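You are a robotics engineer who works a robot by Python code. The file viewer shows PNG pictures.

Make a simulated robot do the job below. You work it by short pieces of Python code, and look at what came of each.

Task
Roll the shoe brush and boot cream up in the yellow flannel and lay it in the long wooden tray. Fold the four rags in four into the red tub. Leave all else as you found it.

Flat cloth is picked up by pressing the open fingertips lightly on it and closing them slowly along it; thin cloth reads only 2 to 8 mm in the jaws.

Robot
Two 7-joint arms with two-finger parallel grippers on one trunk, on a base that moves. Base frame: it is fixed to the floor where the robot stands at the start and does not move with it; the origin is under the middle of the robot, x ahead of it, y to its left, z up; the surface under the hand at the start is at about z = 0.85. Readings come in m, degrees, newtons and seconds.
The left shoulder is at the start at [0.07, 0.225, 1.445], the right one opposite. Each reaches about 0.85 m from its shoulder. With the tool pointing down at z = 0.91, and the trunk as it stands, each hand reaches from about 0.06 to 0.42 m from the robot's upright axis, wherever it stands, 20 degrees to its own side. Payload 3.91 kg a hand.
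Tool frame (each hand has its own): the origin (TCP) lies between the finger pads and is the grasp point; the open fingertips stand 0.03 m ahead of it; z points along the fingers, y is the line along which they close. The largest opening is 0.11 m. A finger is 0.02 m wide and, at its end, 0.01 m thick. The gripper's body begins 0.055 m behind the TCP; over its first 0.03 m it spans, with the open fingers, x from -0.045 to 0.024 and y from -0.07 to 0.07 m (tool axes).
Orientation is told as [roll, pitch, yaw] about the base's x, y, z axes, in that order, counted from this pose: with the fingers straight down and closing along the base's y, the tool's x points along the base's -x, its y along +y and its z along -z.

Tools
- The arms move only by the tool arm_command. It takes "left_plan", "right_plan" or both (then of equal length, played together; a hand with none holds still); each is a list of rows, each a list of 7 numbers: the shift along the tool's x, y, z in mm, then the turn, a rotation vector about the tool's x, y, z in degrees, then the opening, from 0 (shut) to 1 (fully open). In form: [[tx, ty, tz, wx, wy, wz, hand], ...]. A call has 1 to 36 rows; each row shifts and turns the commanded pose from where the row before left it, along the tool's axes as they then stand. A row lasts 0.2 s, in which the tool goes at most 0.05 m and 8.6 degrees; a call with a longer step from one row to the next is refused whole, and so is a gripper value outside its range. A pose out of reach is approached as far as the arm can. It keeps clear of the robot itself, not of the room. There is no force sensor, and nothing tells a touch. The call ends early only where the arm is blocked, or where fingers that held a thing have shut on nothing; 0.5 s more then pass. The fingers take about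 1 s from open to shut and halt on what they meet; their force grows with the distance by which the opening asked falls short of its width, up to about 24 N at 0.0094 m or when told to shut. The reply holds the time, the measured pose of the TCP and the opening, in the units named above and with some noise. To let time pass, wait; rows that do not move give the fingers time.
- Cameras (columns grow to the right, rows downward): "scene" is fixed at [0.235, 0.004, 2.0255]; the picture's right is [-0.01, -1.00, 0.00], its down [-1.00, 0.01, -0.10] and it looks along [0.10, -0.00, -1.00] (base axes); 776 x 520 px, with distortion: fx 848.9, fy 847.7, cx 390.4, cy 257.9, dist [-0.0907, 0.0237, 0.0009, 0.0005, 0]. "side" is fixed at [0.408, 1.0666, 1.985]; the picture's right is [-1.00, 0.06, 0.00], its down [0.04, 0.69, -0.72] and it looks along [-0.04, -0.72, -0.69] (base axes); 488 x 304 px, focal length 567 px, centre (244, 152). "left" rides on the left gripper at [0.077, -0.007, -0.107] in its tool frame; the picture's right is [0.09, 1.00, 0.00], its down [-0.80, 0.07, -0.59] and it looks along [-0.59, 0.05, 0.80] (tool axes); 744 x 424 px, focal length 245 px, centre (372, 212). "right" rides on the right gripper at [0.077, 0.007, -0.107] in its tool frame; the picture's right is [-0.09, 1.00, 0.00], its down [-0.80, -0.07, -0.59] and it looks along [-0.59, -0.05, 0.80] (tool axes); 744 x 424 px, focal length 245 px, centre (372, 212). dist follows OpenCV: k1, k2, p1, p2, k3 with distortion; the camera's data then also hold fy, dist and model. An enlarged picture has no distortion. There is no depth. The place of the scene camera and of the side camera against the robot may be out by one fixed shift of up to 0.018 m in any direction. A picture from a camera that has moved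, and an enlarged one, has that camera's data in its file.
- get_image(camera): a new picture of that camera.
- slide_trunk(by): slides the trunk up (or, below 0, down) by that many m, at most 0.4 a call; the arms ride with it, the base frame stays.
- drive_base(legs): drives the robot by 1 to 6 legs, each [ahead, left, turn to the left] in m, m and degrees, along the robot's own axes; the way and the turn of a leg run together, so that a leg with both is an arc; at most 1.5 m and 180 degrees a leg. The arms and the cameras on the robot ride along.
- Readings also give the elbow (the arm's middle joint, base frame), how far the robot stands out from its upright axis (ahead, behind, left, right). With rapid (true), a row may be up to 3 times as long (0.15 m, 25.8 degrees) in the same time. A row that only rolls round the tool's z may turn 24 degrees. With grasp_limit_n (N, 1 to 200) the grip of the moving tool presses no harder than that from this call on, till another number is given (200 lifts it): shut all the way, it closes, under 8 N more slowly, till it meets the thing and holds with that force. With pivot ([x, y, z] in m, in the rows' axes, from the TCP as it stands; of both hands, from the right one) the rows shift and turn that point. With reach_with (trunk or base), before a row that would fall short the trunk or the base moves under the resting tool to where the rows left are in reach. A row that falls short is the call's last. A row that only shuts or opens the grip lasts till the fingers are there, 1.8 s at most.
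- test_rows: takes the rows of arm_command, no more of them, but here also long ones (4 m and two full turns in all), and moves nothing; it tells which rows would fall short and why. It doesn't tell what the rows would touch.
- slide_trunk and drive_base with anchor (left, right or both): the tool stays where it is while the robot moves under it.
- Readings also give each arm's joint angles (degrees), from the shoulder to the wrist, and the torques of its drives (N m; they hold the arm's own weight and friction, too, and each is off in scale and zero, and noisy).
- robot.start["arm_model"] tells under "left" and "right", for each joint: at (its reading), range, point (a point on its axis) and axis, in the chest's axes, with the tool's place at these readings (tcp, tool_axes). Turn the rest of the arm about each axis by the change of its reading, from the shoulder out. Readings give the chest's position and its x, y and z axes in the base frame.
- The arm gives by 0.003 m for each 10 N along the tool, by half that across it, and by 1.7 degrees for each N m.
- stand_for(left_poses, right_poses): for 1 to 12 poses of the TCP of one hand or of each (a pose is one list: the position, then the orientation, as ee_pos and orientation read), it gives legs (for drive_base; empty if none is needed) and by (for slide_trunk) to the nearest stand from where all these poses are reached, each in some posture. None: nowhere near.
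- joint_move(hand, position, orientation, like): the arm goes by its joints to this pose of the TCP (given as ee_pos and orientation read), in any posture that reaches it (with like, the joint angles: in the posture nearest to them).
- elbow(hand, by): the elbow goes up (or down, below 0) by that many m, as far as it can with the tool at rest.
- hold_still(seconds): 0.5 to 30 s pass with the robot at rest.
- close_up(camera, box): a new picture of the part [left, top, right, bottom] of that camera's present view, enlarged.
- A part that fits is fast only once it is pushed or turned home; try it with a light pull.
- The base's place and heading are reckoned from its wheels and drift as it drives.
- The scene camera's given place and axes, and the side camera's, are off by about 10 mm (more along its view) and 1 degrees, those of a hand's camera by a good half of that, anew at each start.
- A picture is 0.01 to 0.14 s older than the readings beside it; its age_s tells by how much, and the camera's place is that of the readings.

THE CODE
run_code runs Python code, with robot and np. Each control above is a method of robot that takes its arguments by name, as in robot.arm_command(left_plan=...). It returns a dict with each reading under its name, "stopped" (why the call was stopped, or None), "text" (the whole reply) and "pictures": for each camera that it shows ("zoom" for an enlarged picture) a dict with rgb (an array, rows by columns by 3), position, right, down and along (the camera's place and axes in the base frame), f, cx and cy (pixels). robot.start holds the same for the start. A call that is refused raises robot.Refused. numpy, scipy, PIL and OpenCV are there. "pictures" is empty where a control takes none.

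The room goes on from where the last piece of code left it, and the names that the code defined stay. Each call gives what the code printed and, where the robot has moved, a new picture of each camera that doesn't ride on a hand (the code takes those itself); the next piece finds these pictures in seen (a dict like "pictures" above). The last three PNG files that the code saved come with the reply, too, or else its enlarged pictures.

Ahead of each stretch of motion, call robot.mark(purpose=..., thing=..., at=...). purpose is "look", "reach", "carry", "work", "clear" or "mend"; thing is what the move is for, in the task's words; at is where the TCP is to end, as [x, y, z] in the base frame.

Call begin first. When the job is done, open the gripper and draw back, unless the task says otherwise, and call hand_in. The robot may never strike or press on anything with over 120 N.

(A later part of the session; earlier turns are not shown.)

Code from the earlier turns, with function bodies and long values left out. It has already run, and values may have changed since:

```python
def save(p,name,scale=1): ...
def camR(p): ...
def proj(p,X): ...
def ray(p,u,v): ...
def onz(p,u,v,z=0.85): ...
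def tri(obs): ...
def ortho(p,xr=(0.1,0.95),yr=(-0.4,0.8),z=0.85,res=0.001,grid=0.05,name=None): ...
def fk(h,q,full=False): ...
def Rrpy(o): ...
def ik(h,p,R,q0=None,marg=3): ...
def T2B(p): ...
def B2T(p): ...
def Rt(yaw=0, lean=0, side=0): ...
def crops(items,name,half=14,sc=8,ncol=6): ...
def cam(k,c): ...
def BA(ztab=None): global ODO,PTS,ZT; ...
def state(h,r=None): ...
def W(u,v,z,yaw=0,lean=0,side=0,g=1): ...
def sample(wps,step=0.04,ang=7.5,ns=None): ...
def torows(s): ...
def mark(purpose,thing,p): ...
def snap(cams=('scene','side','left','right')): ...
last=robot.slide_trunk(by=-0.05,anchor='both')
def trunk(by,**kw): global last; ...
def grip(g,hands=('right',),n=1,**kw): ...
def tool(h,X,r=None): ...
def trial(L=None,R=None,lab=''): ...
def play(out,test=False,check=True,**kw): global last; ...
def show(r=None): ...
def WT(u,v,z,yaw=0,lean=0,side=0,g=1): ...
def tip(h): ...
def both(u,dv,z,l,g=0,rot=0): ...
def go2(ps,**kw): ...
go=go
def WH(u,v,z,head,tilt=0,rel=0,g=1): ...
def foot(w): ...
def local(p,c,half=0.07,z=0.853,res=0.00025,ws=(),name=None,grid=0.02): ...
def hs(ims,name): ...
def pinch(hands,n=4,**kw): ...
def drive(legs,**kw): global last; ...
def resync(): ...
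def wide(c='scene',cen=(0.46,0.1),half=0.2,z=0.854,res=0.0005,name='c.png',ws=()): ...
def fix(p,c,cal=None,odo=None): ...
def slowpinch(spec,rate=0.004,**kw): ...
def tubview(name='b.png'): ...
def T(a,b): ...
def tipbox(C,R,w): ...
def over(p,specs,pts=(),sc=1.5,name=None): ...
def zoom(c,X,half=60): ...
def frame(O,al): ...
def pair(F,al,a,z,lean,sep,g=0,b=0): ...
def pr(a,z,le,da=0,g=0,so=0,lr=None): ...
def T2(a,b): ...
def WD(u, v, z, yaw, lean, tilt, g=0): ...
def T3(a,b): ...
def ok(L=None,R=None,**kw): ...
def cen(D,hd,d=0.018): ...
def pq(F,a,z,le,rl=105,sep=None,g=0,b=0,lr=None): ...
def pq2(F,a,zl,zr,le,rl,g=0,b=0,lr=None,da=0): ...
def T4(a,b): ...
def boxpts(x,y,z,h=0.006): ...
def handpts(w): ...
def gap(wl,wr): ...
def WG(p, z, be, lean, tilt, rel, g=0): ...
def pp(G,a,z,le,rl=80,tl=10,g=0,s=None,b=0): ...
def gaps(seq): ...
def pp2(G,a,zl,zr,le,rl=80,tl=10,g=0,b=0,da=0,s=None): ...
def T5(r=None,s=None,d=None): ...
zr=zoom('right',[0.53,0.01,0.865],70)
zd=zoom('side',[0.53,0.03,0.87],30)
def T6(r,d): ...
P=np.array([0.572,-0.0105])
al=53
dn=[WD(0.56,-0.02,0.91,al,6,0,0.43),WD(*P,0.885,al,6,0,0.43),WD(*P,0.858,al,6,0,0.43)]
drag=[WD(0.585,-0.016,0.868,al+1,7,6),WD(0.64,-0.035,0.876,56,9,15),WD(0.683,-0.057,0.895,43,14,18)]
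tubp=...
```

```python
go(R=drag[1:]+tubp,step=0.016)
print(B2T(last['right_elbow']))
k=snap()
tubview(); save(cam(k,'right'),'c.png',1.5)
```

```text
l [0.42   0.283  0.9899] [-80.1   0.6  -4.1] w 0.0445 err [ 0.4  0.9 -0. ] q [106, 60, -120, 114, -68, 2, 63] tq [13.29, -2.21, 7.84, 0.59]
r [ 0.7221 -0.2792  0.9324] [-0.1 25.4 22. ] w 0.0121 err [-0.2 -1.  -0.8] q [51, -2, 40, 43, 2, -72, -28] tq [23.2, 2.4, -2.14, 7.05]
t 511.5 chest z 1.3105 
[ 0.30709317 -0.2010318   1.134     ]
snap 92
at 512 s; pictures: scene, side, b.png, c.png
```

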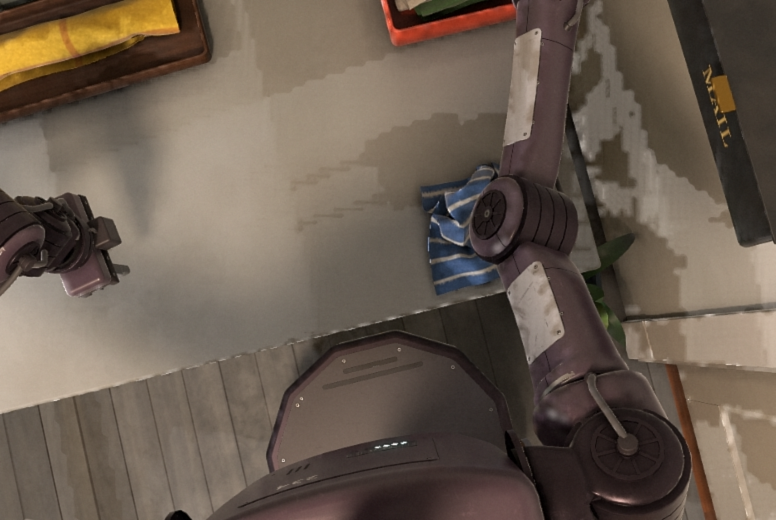

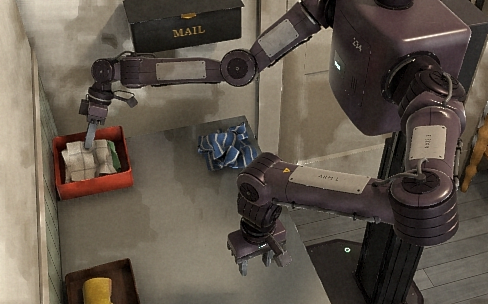

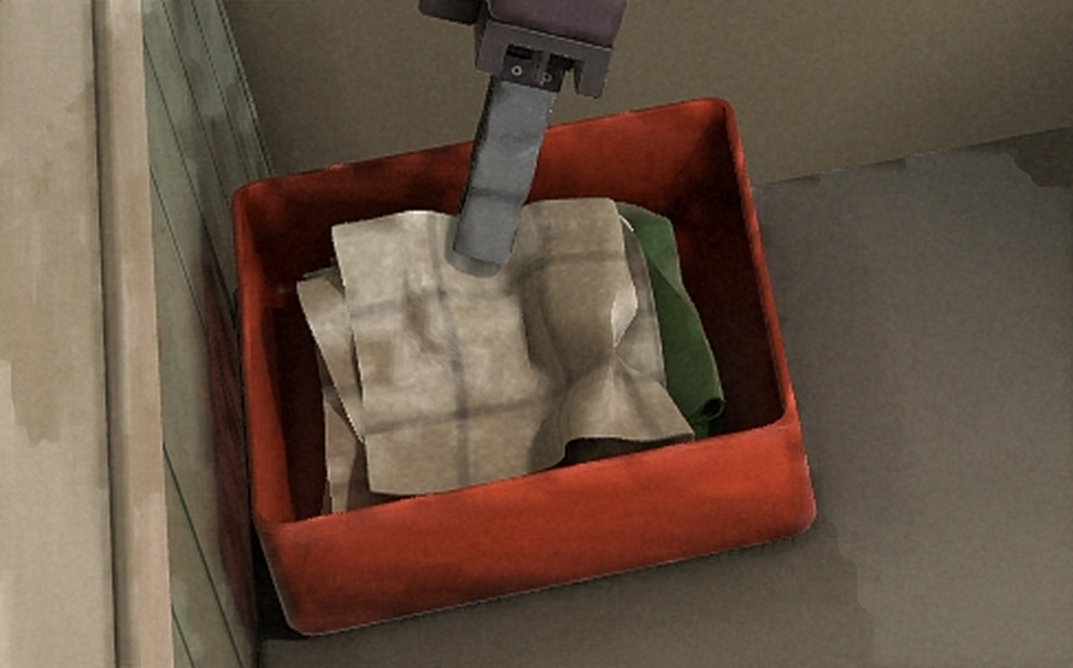

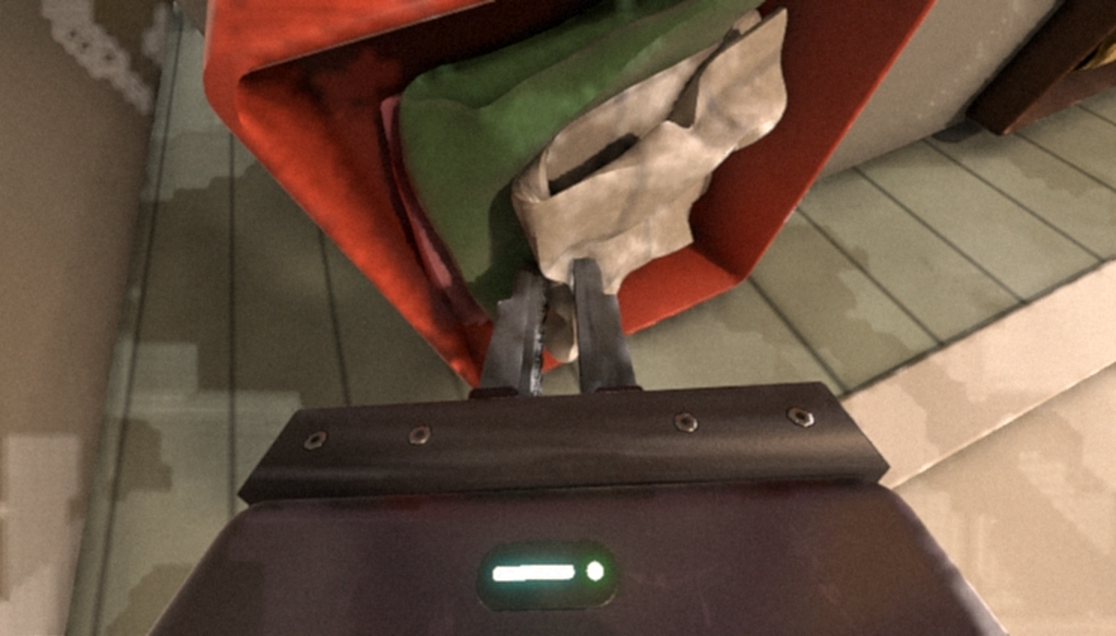

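```python
mark('clear','beige rag',[0.66,-0.23,1.0])
rel=[WD(0.729,-0.277,0.892,0,25,24),WD(0.729,-0.278,0.892,0,25,24,0.27),WD(0.727,-0.284,0.91,0,25,23,0.28),WD(0.718,-0.285,0.94,0,25,16,0.28),WD(0.68,-0.24,0.97,12,23,4,0.4)]
go(R=rel,step=[0.01,0.0006,0.01,0.016,0.025])
print(B2T(last['right_elbow']))
k=snap()
tubview(); save(zoom('right',[0.73,-0.23,0.885],90),'c.png',1.5)
X=[0.35,-0.19,0.865]; zs=zoom('scene',X,80); zd=zoom('side',X,30); save(zd,'a.png',2.6)
```

```text
l [0.4199 0.2832 0.9899] [-80.1   0.6  -4.1] w 0.0445 err [ 0.2  1.2 -0. ] q [106, 59, -120, 114, -68, 2, 62] tq [13.57, -1.96, 7.86, 0.34]
r [ 0.6679 -0.2443  0.9976] [12.9 21.9  8.8] w 0.0441 err [-1.1 -0.   0.1] q [36, -4, 16, 74, 3, -89, -28] tq [21.45, 2.11, -0.9, 7.36]
t 515.6 chest z 1.3105 
[ 0.25642904 -0.18029184  1.081     ]
snap 93
at 516 s; pictures: scene, side, b.png, c.png, a.png
```

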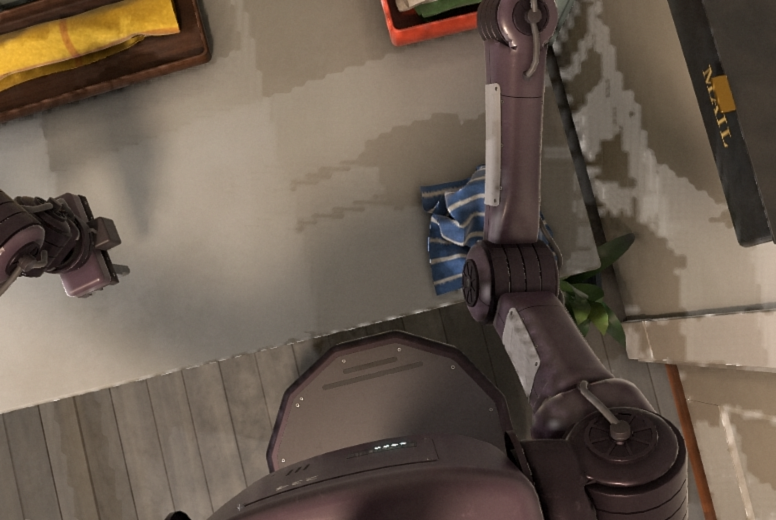

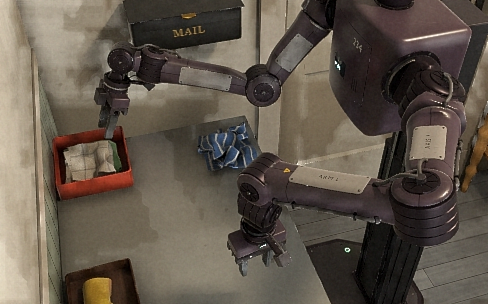

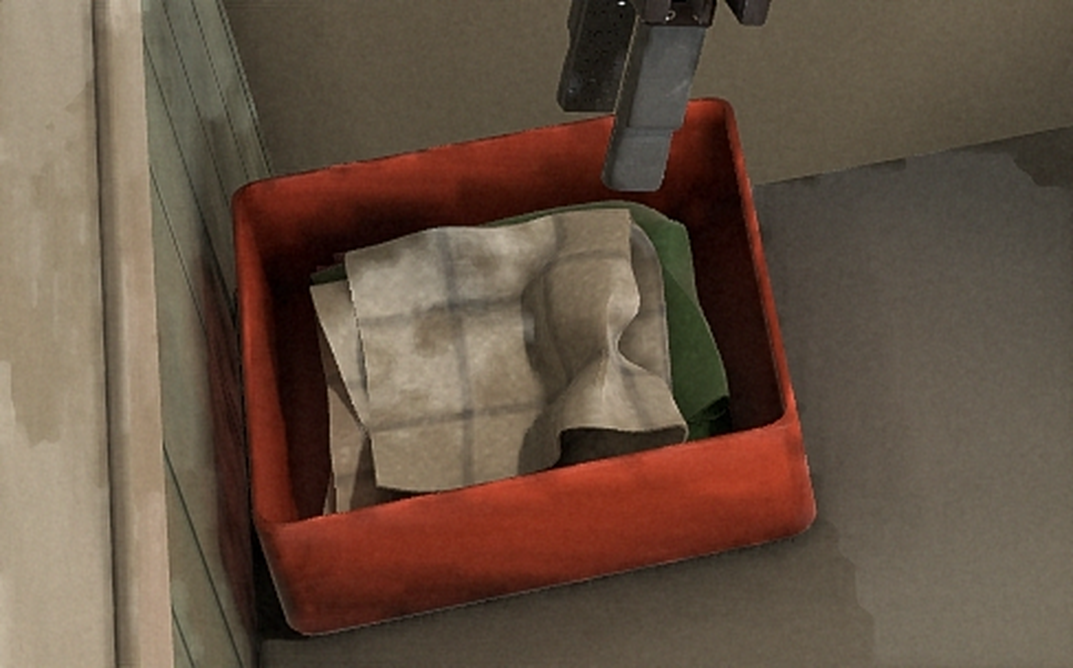

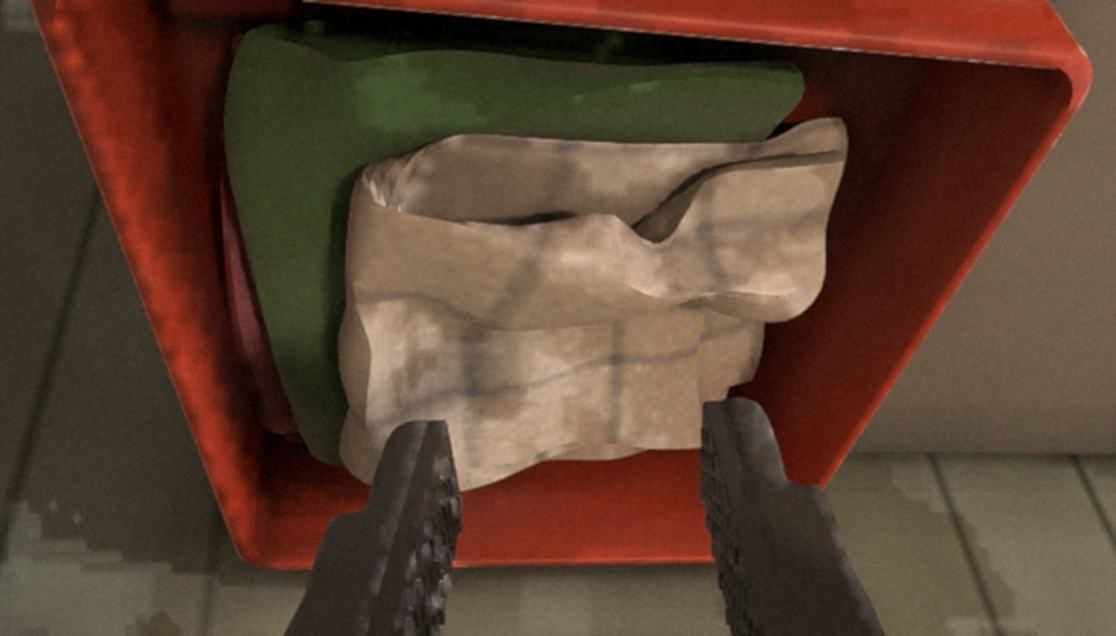

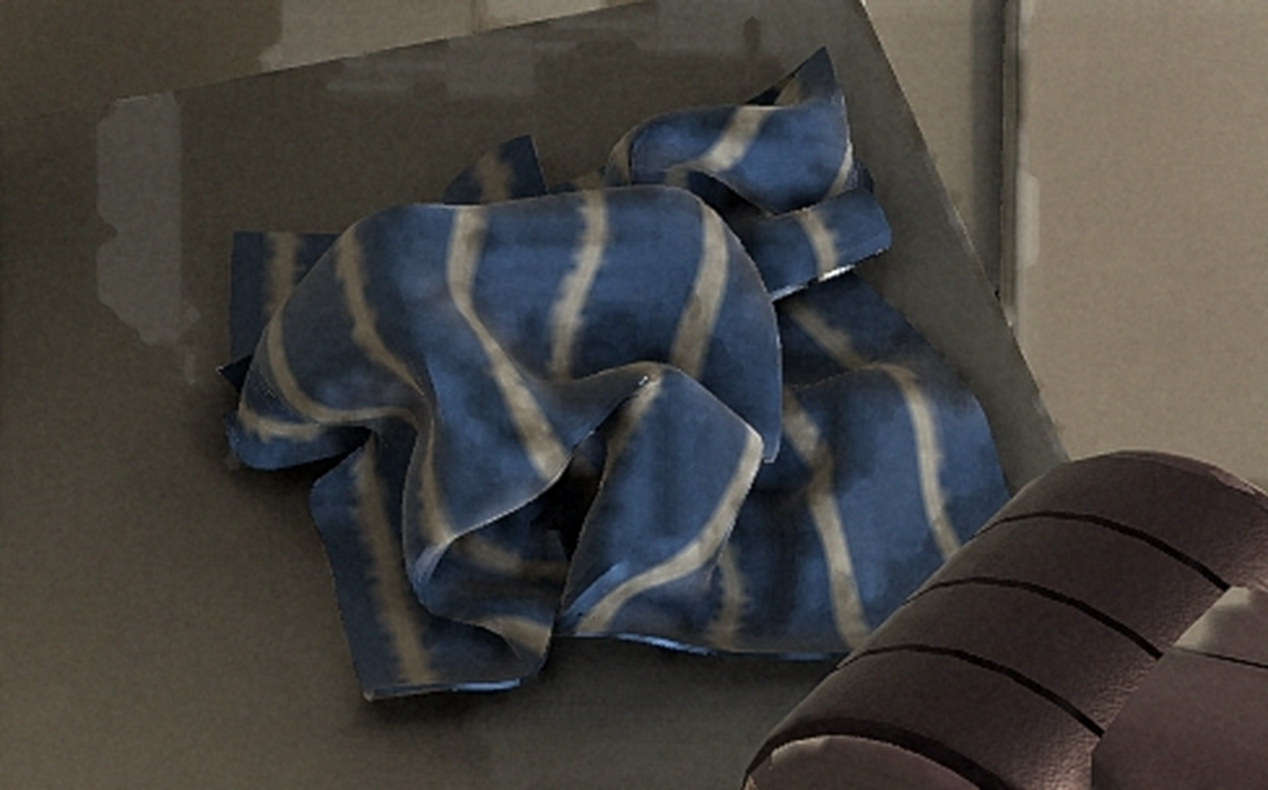

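```python
mark('reach','blue rag',[0.44,-0.10,0.93])
go(L=[WH(0.45,0.15,0.955,-100,7,0,0.45),WH(0.46,0.04,0.94,-118,10,0,0.45)],R=[WT(0.72,-0.21,0.99,42,21,2,0.45),WT(0.755,-0.18,1.0,75,19,0,0.5)],step=0.04,ang=8.4)
print(B2T(last['right_elbow']))
last=robot.elbow(hand='right',by=0.17); show(); print(B2T(last['right_elbow']),last['stopped'])
k=snap()
X=[0.35,-0.19,0.865]; zs=zoom('scene',X,80); zd=zoom('side',X,30); save(zs,'a.png',1.7); save(zd,'b.png',2.6); save(cam(k,'left'),'c.png',1.5)
```

```text
l [0.4628 0.0466 0.969 ] [-117.4   -4.8   -8.9] w 0.0495 err [ 0.4  2.  -0.5] q [97, 18, -115, 91, -60, 13, 46] tq [18.1, 0.27, 8.22, -0.29]
r [ 0.7456 -0.1806  1.0276] [75.1 19.2 -0.3] w 0.055 err [ 0.4 -0.6 -0.8] q [56, 2, -3, 45, -20, -81, -55] tq [25.57, 0.01, 1.3, 8.13]
t 518.8 chest z 1.3111 
[ 0.32420276 -0.20696997  1.161     ]
l [0.4632 0.0468 0.9692] [-117.4   -4.8   -8.9] w 0.0495 err [ 0.7  2.2 -0.3] q [97, 18, -114, 91, -60, 13, 46] tq [17.5, 0.24, 8.27, -0.14]
r [ 0.7492 -0.18    1.0282] [75.  19.1 -0.2] w 0.055 err [ 4.   0.  -0.2] q [84, 4, -50, 3, -61, -36, -4] tq [27.12, 0.21, 2.04, 5.03]
t 520.7 chest z 1.3103 
[ 0.36360652 -0.20054003  1.294     ] None
snap 94
at 521 s; pictures: scene, side, a.png, b.png, c.png
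```

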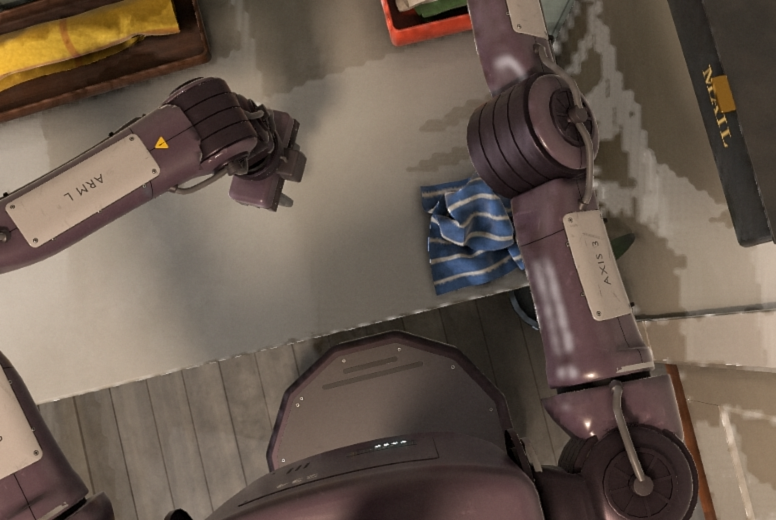

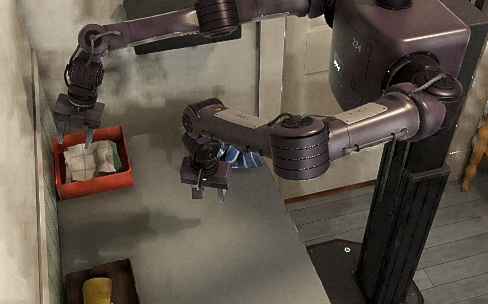

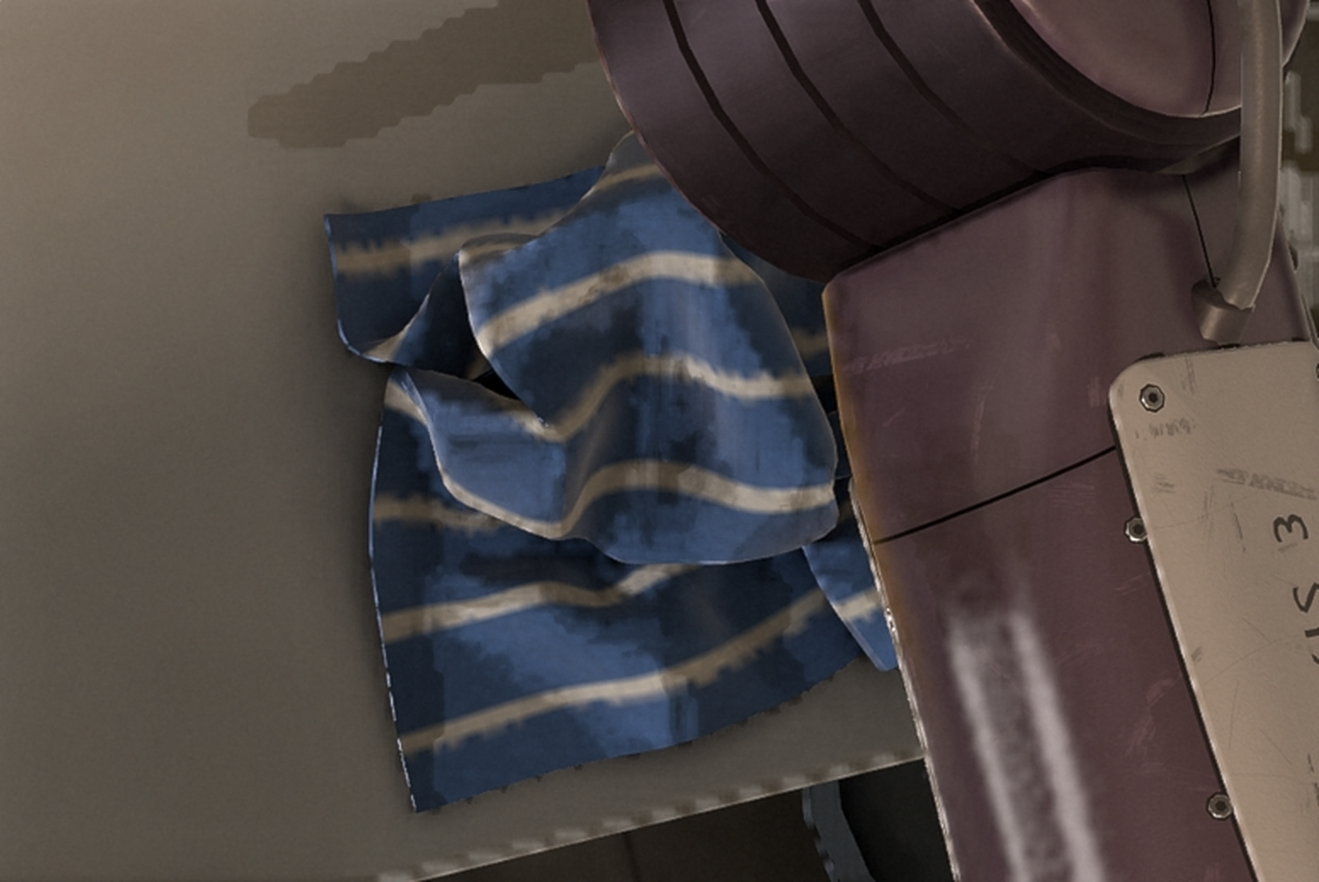

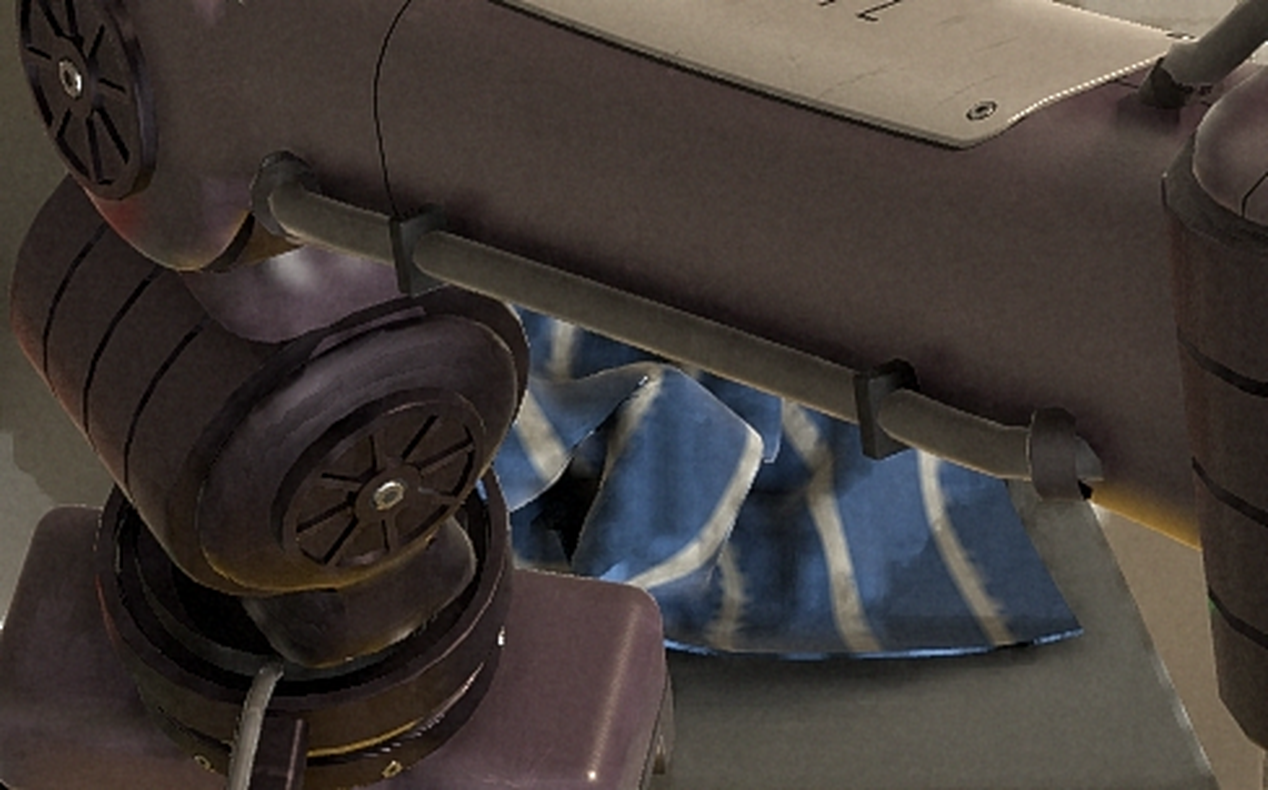

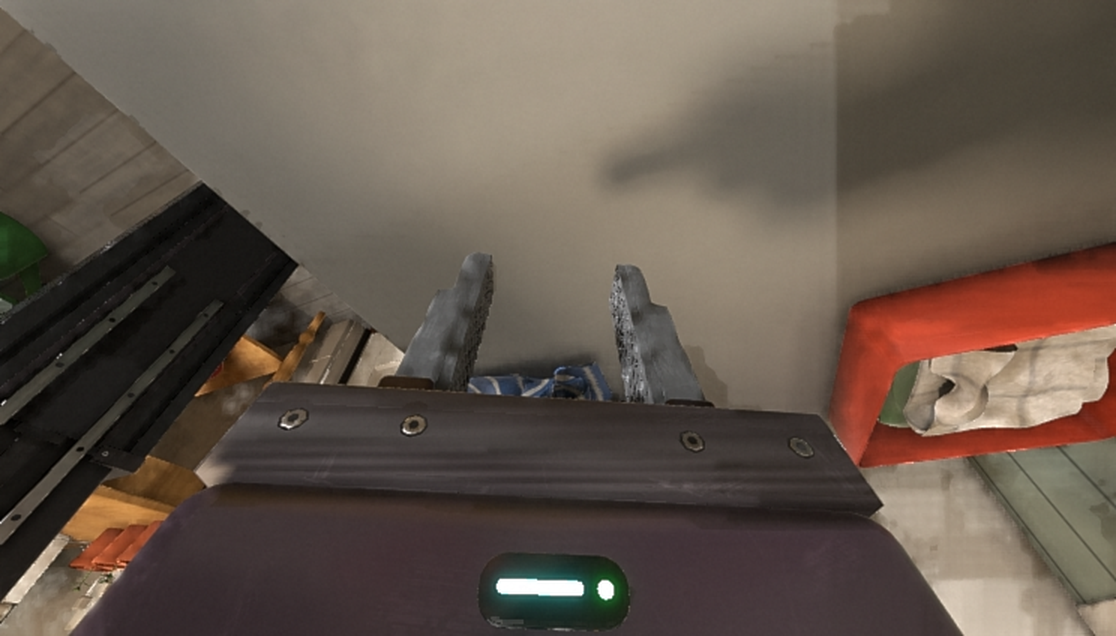

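```python
for n,a,b in [('FL',(326,214),(367,697)),('bend',(342,342),(525,680)),('bend2',(385,362),(550,630)),('stripe',(332,262),(418,686)),('far',(595,170),(312,490))]:
    X,e=T3(a,b); print(n,np.round(X,4),e)
for hd_ in (-120,-135):
    print(hd_,[(t,ok(L=[WH(0.425,-0.12,0.885,hd_,t,0,0.45),WH(0.418,-0.135,0.8515,hd_,t,0,0.45)])) for t in (0,4,7,10,13)])
```

```text
FL [ 0.4272 -0.1229  0.8627] [0.0001, 0.0001]
bend [ 0.3943 -0.1189  0.8624] [0.0004, 0.0004]
bend2 [ 0.3863 -0.128   0.8663] [0.0003, 0.0003]
stripe [ 0.4156 -0.1217  0.8637] [0.0008, 0.0008]
far [ 0.4229 -0.1924  0.8575] [0.0001, 0.0001]
-120 [(0, False), (4, True), (7, True), (10, True), (13, True)]
-135 [(0, False), (4, True), (7, True), (10, True), (13, True)]
at 521 s; pictures: scene, side
```

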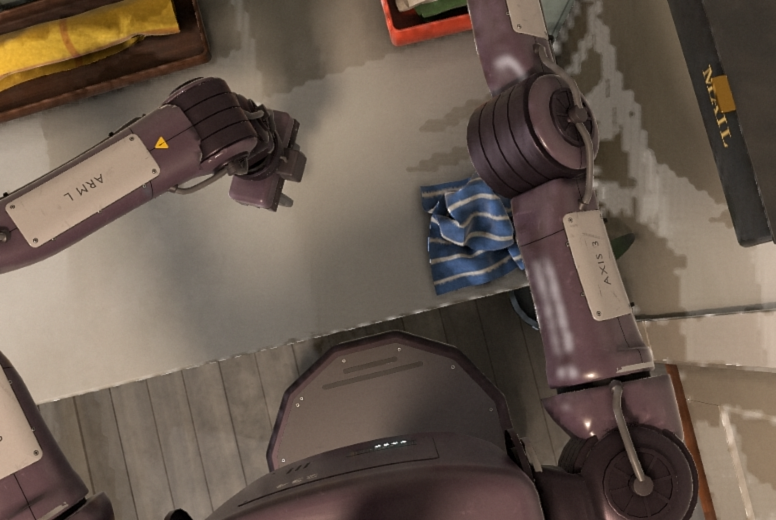

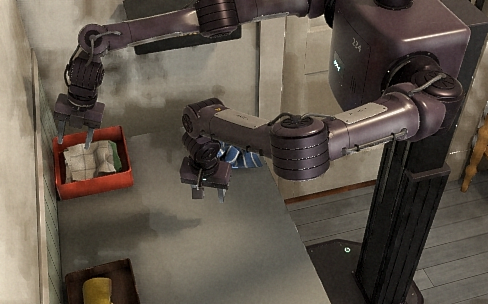

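```python
cL=cen((0.4272,-0.1229),-140,0.010)
mark('reach','blue rag',[*cL,0.89])
go(L=[WH(0.435,-0.07,0.91,-132,8,0,0.45),WH(cL[0]+0.002,cL[1]+0.003,0.884,-138,6,0,0.45)],step=0.03)
k=snap()
R_=Rt(*WH(0,0,0,-138,6)[3:6])
zl=zoom('left',[*cL,0.86],50); over(zl,[([*cL,0.862],R_,0.048)],[(0.4272,-0.1229,0.8627),(0.3943,-0.1189,0.8624)],name='a.png');
```

```text
l [ 0.4244 -0.1235  0.9131] [-137.8   -4.6   -3.8] w 0.0495 err [ 0.5  0.7 -0.7] q [90, -18, -119, 63, -60, 17, 37] tq [16.99, 0.15, 6.89, -1.12]
r [ 0.7489 -0.1813  1.0275] [75.  19.1 -0.2] w 0.055 err [ 3.7 -1.3 -0.9] q [84, 4, -50, 4, -62, -36, -4] tq [27.11, -0.6, 2.25, 4.67]
t 522.6 chest z 1.3095 
snap 95
at 523 s; pictures: scene, side, a.png
```

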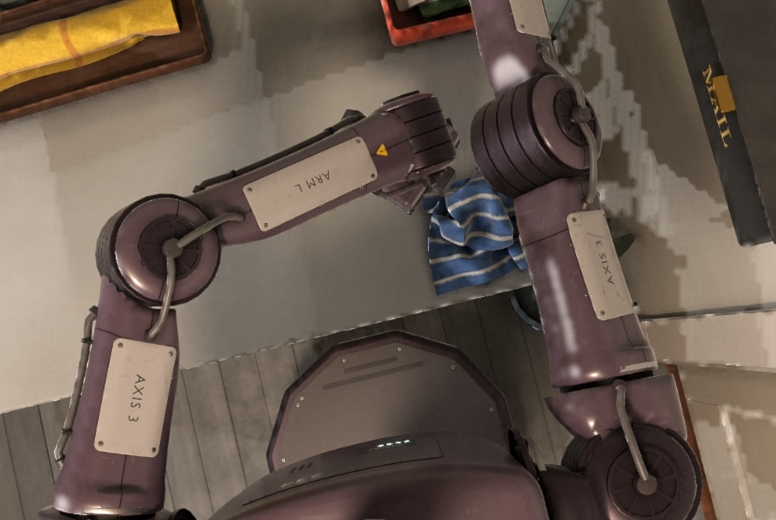

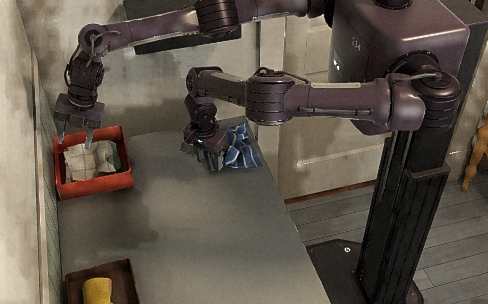

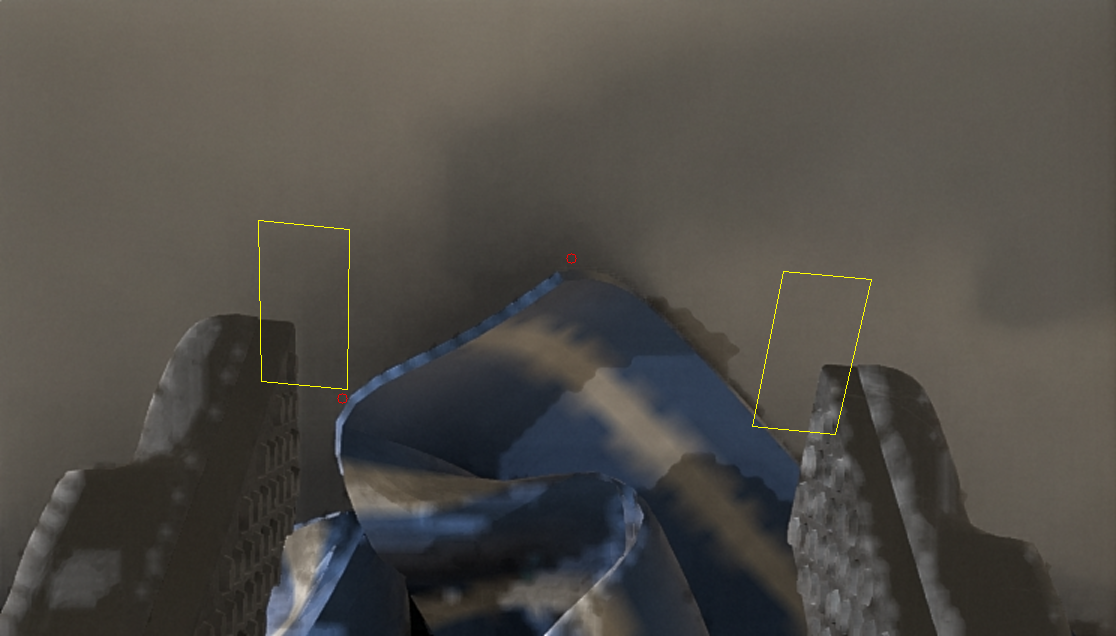

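```python
cL=cen((0.4265,-0.1235),-138,0.0135)+0.003*np.array([np.cos(np.radians(-48)),np.sin(np.radians(-48))])
go(L=[WH(cL[0]+0.001,cL[1]+0.001,0.866,-138,5,0,0.40),WH(*cL,0.8510,-138,5,0,0.40)],step=[0.012,0.006])
save(zoom('left',[*cL,0.855],55),'a.png',1.3)
pinch(['left'],n=2)
save(zoom('left',[*cL,0.855],55),'b.png',1.3)
```

```text
l [ 0.4219 -0.1327  0.8809] [-137.9   -3.8   -3.4] w 0.0441 err [1.5 0.3 0. ] q [81, -20, -116, 54, -64, 10, 30] tq [15.2, -1.7, 5.66, 0.0]
r [ 0.7489 -0.1807  1.0276] [75.  19.1 -0.2] w 0.055 err [ 3.6 -0.7 -0.8] q [84, 4, -50, 4, -61, -36, -4] tq [27.44, 0.36, 2.04, 4.69]
t 524.1 chest z 1.3098 
l [ 0.4216 -0.1325  0.8808] [-138.    -3.7   -3.2] w 0.0035 err [ 1.2  0.5 -0.1] q [81, -20, -116, 54, -64, 10, 30] tq [15.23, -1.75, 5.74, -0.15]
r [ 0.7489 -0.1808  1.0275] [75.  19.1 -0.2] w 0.055 err [ 3.6 -0.8 -0.9] q [84, 4, -50, 4, -61, -36, -4] tq [27.41, 0.47, 2.0, 4.83]
t 529.8 chest z 1.3097
at 530 s; pictures: scene, side, a.png, b.png
```

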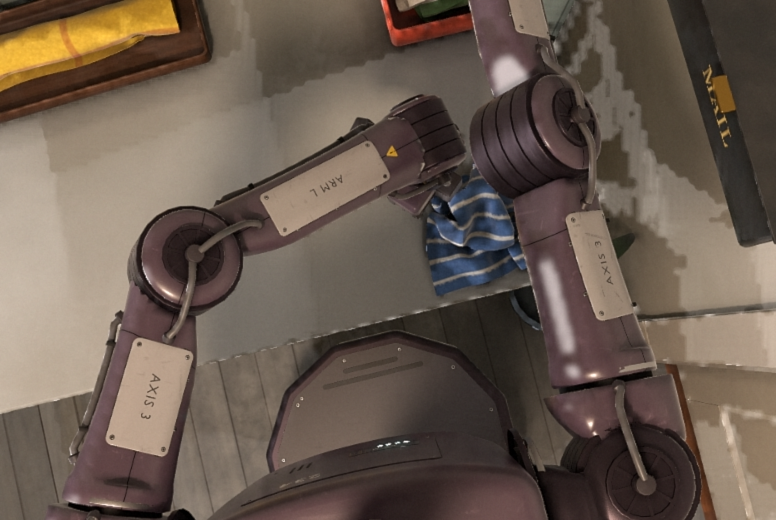

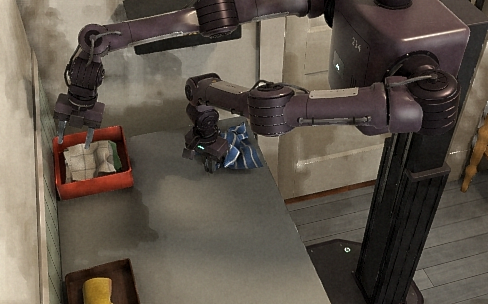

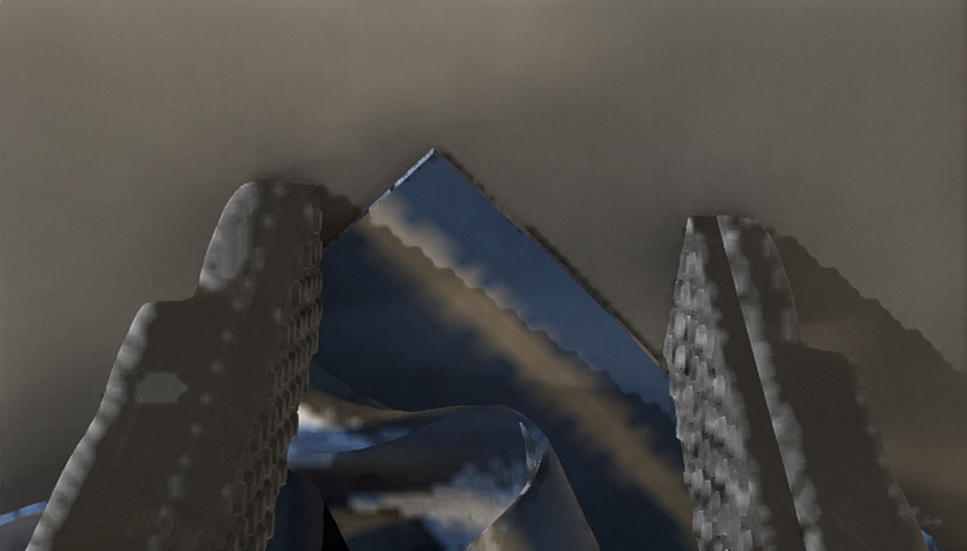

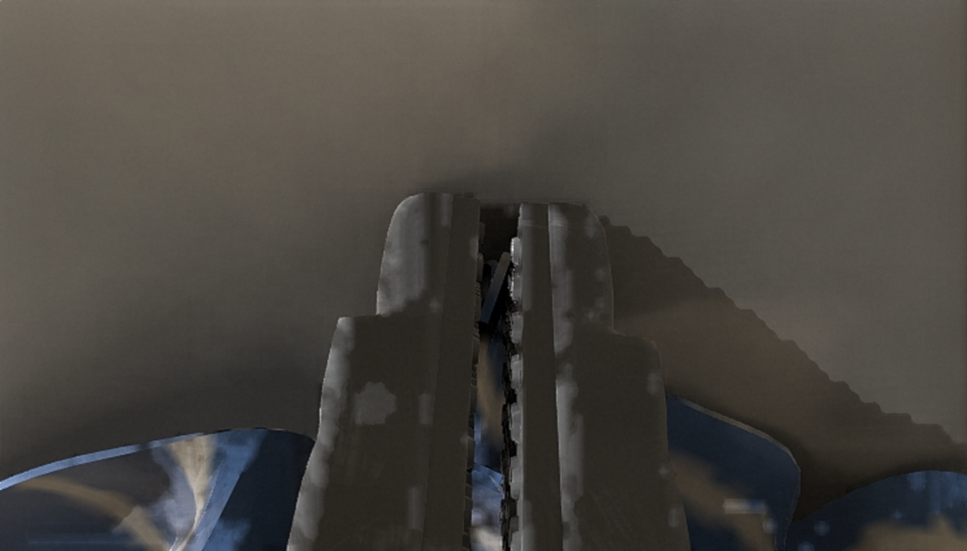

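```python
mark('work','blue rag',[0.52,0.20,0.95])
Lp=[WH(0.435,-0.10,0.885,-134,6,0,0),WH(0.485,0.03,0.92,-122,5,0,0),WH(0.515,0.195,0.925,-108,3,0,0)]
Rp=[WT(0.745,-0.175,1.0,85,19,0,0.5),WT(0.70,-0.14,0.99,115,16,3,0.5),WT(0.645,-0.07,0.975,148,12,5,0.5)]
go(L=Lp,R=Rp,step=0.026,ang=8.4)
k=snap(); print(B2T(last['right_elbow']))
wide('scene',(0.48,0.07),0.2,name='a.png'); wide('side',(0.48,0.07),0.2,name='b.png'); save(cam(k,'right'),'c.png',1.5)
```

```text
l [0.5161 0.1985 0.9548] [-107.8   -0.9   -2.5] w 0.0023 err [ 0.6  2.  -0.2] q [92, 34, -111, 86, -69, 5, 34] tq [17.9, -0.49, 8.17, 0.33]
r [ 0.6388 -0.0725  1.0035] [148.   12.2   4.7] w 0.055 err [ 0.   0.  -0.7] q [80, 18, -81, 57, -77, -15, -22] tq [24.49, 0.69, 7.18, 1.67]
t 533.5 chest z 1.3134 
snap 96
[ 0.35199872 -0.26968668  1.268     ]
at 534 s; pictures: scene, side, a.png, b.png, c.png
```

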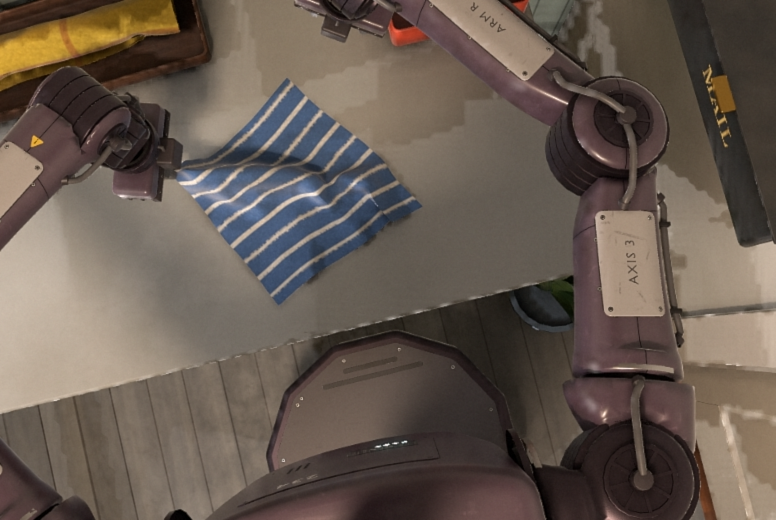

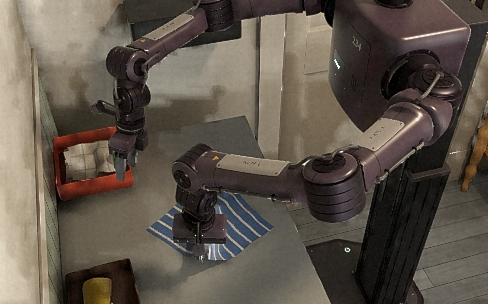

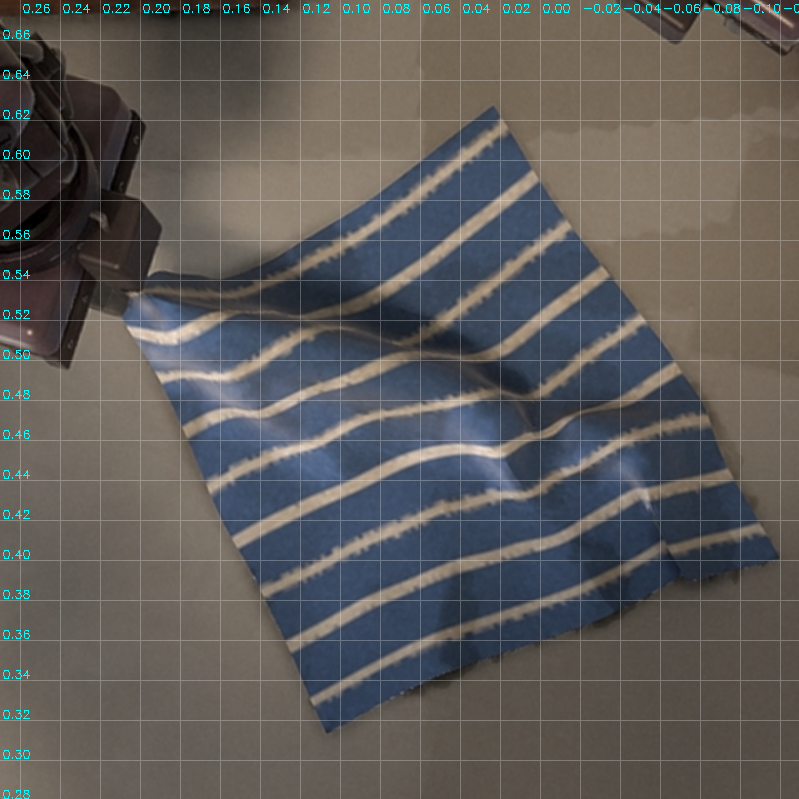

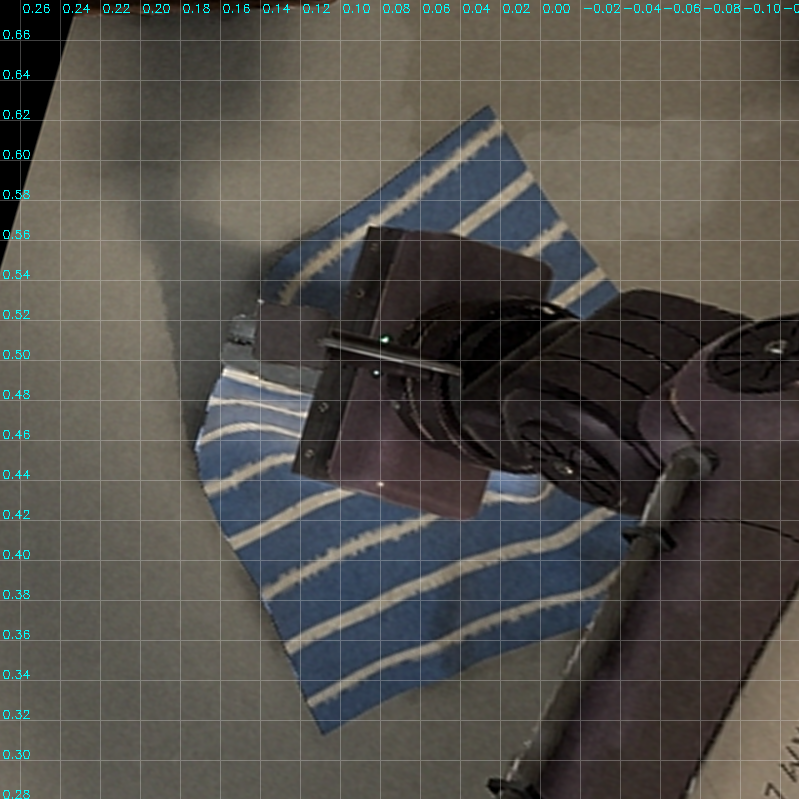

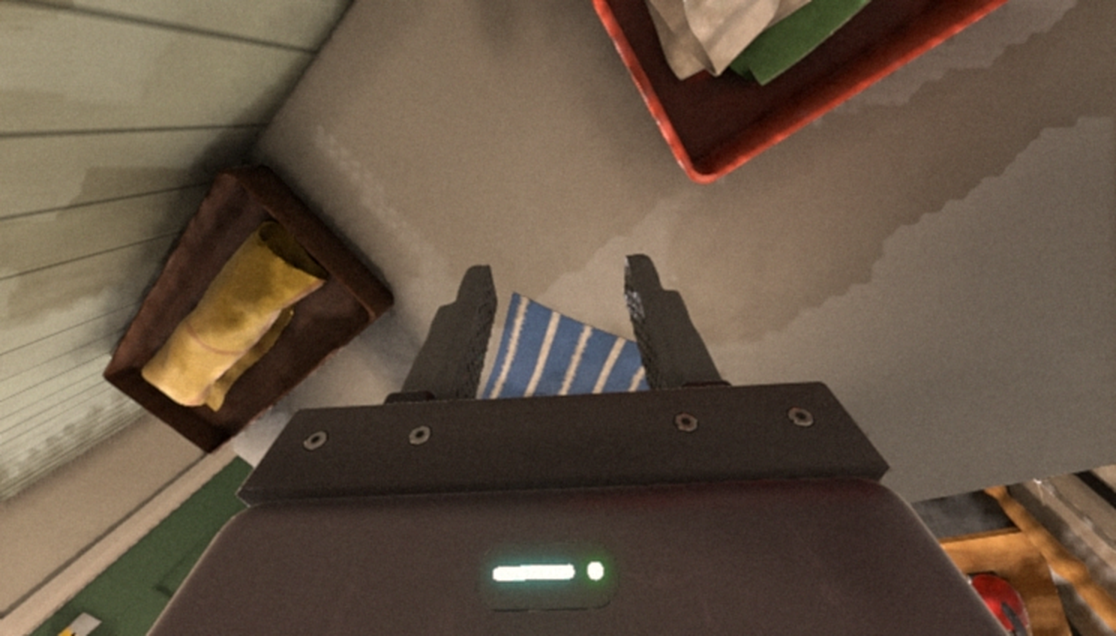

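```python
import inspect
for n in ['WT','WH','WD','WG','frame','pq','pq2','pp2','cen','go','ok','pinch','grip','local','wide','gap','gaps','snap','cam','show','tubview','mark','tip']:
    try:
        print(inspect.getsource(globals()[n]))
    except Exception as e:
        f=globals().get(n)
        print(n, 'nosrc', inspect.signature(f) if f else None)
k=snap(); print(k); show()
```

```text
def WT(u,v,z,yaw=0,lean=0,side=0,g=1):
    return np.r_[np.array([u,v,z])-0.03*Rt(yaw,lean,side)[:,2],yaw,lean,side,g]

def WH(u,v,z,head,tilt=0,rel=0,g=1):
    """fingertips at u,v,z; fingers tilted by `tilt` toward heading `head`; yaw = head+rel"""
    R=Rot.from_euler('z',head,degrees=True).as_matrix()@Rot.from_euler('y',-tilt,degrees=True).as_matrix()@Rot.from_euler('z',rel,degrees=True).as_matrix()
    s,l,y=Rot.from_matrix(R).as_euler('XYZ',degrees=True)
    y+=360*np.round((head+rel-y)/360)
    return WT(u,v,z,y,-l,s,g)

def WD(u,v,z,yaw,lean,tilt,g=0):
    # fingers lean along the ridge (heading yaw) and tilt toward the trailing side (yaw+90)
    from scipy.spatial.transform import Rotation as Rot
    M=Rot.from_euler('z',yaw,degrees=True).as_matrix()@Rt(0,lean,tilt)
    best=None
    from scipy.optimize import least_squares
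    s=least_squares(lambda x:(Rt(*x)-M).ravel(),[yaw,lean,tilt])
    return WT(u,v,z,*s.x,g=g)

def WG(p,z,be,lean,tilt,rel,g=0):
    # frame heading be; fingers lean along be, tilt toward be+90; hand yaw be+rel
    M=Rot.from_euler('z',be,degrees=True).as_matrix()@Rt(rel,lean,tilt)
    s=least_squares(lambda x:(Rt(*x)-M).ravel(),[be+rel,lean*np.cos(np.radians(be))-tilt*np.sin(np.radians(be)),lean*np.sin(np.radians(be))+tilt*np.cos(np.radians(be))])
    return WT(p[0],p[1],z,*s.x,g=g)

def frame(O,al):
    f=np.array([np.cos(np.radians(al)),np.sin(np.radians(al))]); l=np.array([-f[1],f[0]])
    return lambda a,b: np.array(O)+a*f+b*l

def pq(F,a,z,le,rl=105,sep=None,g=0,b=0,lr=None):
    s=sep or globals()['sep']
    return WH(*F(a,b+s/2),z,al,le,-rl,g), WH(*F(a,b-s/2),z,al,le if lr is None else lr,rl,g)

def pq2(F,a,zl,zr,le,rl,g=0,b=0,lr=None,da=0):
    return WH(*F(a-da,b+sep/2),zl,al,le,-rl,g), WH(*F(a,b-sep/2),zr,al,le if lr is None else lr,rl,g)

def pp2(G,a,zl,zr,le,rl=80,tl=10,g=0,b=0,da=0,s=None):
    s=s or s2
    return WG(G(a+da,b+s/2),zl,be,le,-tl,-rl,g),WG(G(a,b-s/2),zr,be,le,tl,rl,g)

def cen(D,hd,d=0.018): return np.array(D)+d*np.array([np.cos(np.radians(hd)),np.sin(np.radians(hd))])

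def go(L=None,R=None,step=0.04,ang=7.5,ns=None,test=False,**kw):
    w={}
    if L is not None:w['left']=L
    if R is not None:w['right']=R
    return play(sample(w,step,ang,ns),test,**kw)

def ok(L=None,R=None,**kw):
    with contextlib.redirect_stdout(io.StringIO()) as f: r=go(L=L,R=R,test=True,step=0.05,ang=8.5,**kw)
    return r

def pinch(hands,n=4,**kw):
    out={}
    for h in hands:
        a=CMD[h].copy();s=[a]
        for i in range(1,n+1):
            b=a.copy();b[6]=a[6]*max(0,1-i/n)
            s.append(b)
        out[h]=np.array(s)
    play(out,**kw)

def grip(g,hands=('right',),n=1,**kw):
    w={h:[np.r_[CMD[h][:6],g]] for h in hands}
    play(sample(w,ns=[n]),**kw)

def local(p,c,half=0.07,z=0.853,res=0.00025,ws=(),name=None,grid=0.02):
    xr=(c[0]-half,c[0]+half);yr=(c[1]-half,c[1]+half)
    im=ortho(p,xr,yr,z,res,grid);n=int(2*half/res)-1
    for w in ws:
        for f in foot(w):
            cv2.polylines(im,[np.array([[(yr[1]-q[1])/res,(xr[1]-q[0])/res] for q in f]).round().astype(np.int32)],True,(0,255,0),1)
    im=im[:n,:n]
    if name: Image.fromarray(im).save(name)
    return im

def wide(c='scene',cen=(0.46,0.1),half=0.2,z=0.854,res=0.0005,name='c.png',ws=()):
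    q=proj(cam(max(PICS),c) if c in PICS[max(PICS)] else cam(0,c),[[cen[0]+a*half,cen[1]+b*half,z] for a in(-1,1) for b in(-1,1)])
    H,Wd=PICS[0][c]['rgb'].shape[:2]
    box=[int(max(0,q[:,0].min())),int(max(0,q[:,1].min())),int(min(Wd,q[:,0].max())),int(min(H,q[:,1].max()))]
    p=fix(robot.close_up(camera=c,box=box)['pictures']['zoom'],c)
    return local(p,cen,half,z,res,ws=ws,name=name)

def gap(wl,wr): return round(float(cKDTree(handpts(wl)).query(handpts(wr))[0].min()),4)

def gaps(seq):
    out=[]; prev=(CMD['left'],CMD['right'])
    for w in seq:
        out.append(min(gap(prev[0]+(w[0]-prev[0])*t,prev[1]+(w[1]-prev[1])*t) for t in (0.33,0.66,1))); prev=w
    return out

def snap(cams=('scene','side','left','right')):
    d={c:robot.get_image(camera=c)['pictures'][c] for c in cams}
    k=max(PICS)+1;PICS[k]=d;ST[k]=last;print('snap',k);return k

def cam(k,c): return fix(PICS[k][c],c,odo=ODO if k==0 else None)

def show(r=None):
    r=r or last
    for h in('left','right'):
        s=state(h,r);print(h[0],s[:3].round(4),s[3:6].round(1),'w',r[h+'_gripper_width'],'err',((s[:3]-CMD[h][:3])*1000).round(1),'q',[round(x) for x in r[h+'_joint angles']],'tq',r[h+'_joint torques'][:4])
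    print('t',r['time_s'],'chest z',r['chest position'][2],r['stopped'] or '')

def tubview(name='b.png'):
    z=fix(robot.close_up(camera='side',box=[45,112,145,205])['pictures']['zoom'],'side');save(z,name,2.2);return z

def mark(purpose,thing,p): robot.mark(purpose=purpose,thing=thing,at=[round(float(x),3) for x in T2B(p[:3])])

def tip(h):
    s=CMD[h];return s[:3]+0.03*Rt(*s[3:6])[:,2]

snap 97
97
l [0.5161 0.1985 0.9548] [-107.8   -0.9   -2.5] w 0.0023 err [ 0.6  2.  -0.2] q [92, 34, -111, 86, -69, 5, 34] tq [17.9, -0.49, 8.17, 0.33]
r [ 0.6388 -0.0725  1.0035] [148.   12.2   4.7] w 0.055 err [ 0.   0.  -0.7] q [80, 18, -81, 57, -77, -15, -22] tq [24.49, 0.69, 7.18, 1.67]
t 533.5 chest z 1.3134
at 534 s; pictures: none, as the robot has not moved
```

```python
im=wide('scene',(0.48,0.04),0.24,res=0.0006,name='a.png')
save(cam(97,'right'),'b.png',1.3)
save(cam(97,'side'),'c.png',2)
```

```text
at 534 s; pictures: a.png, b.png, c.png
```

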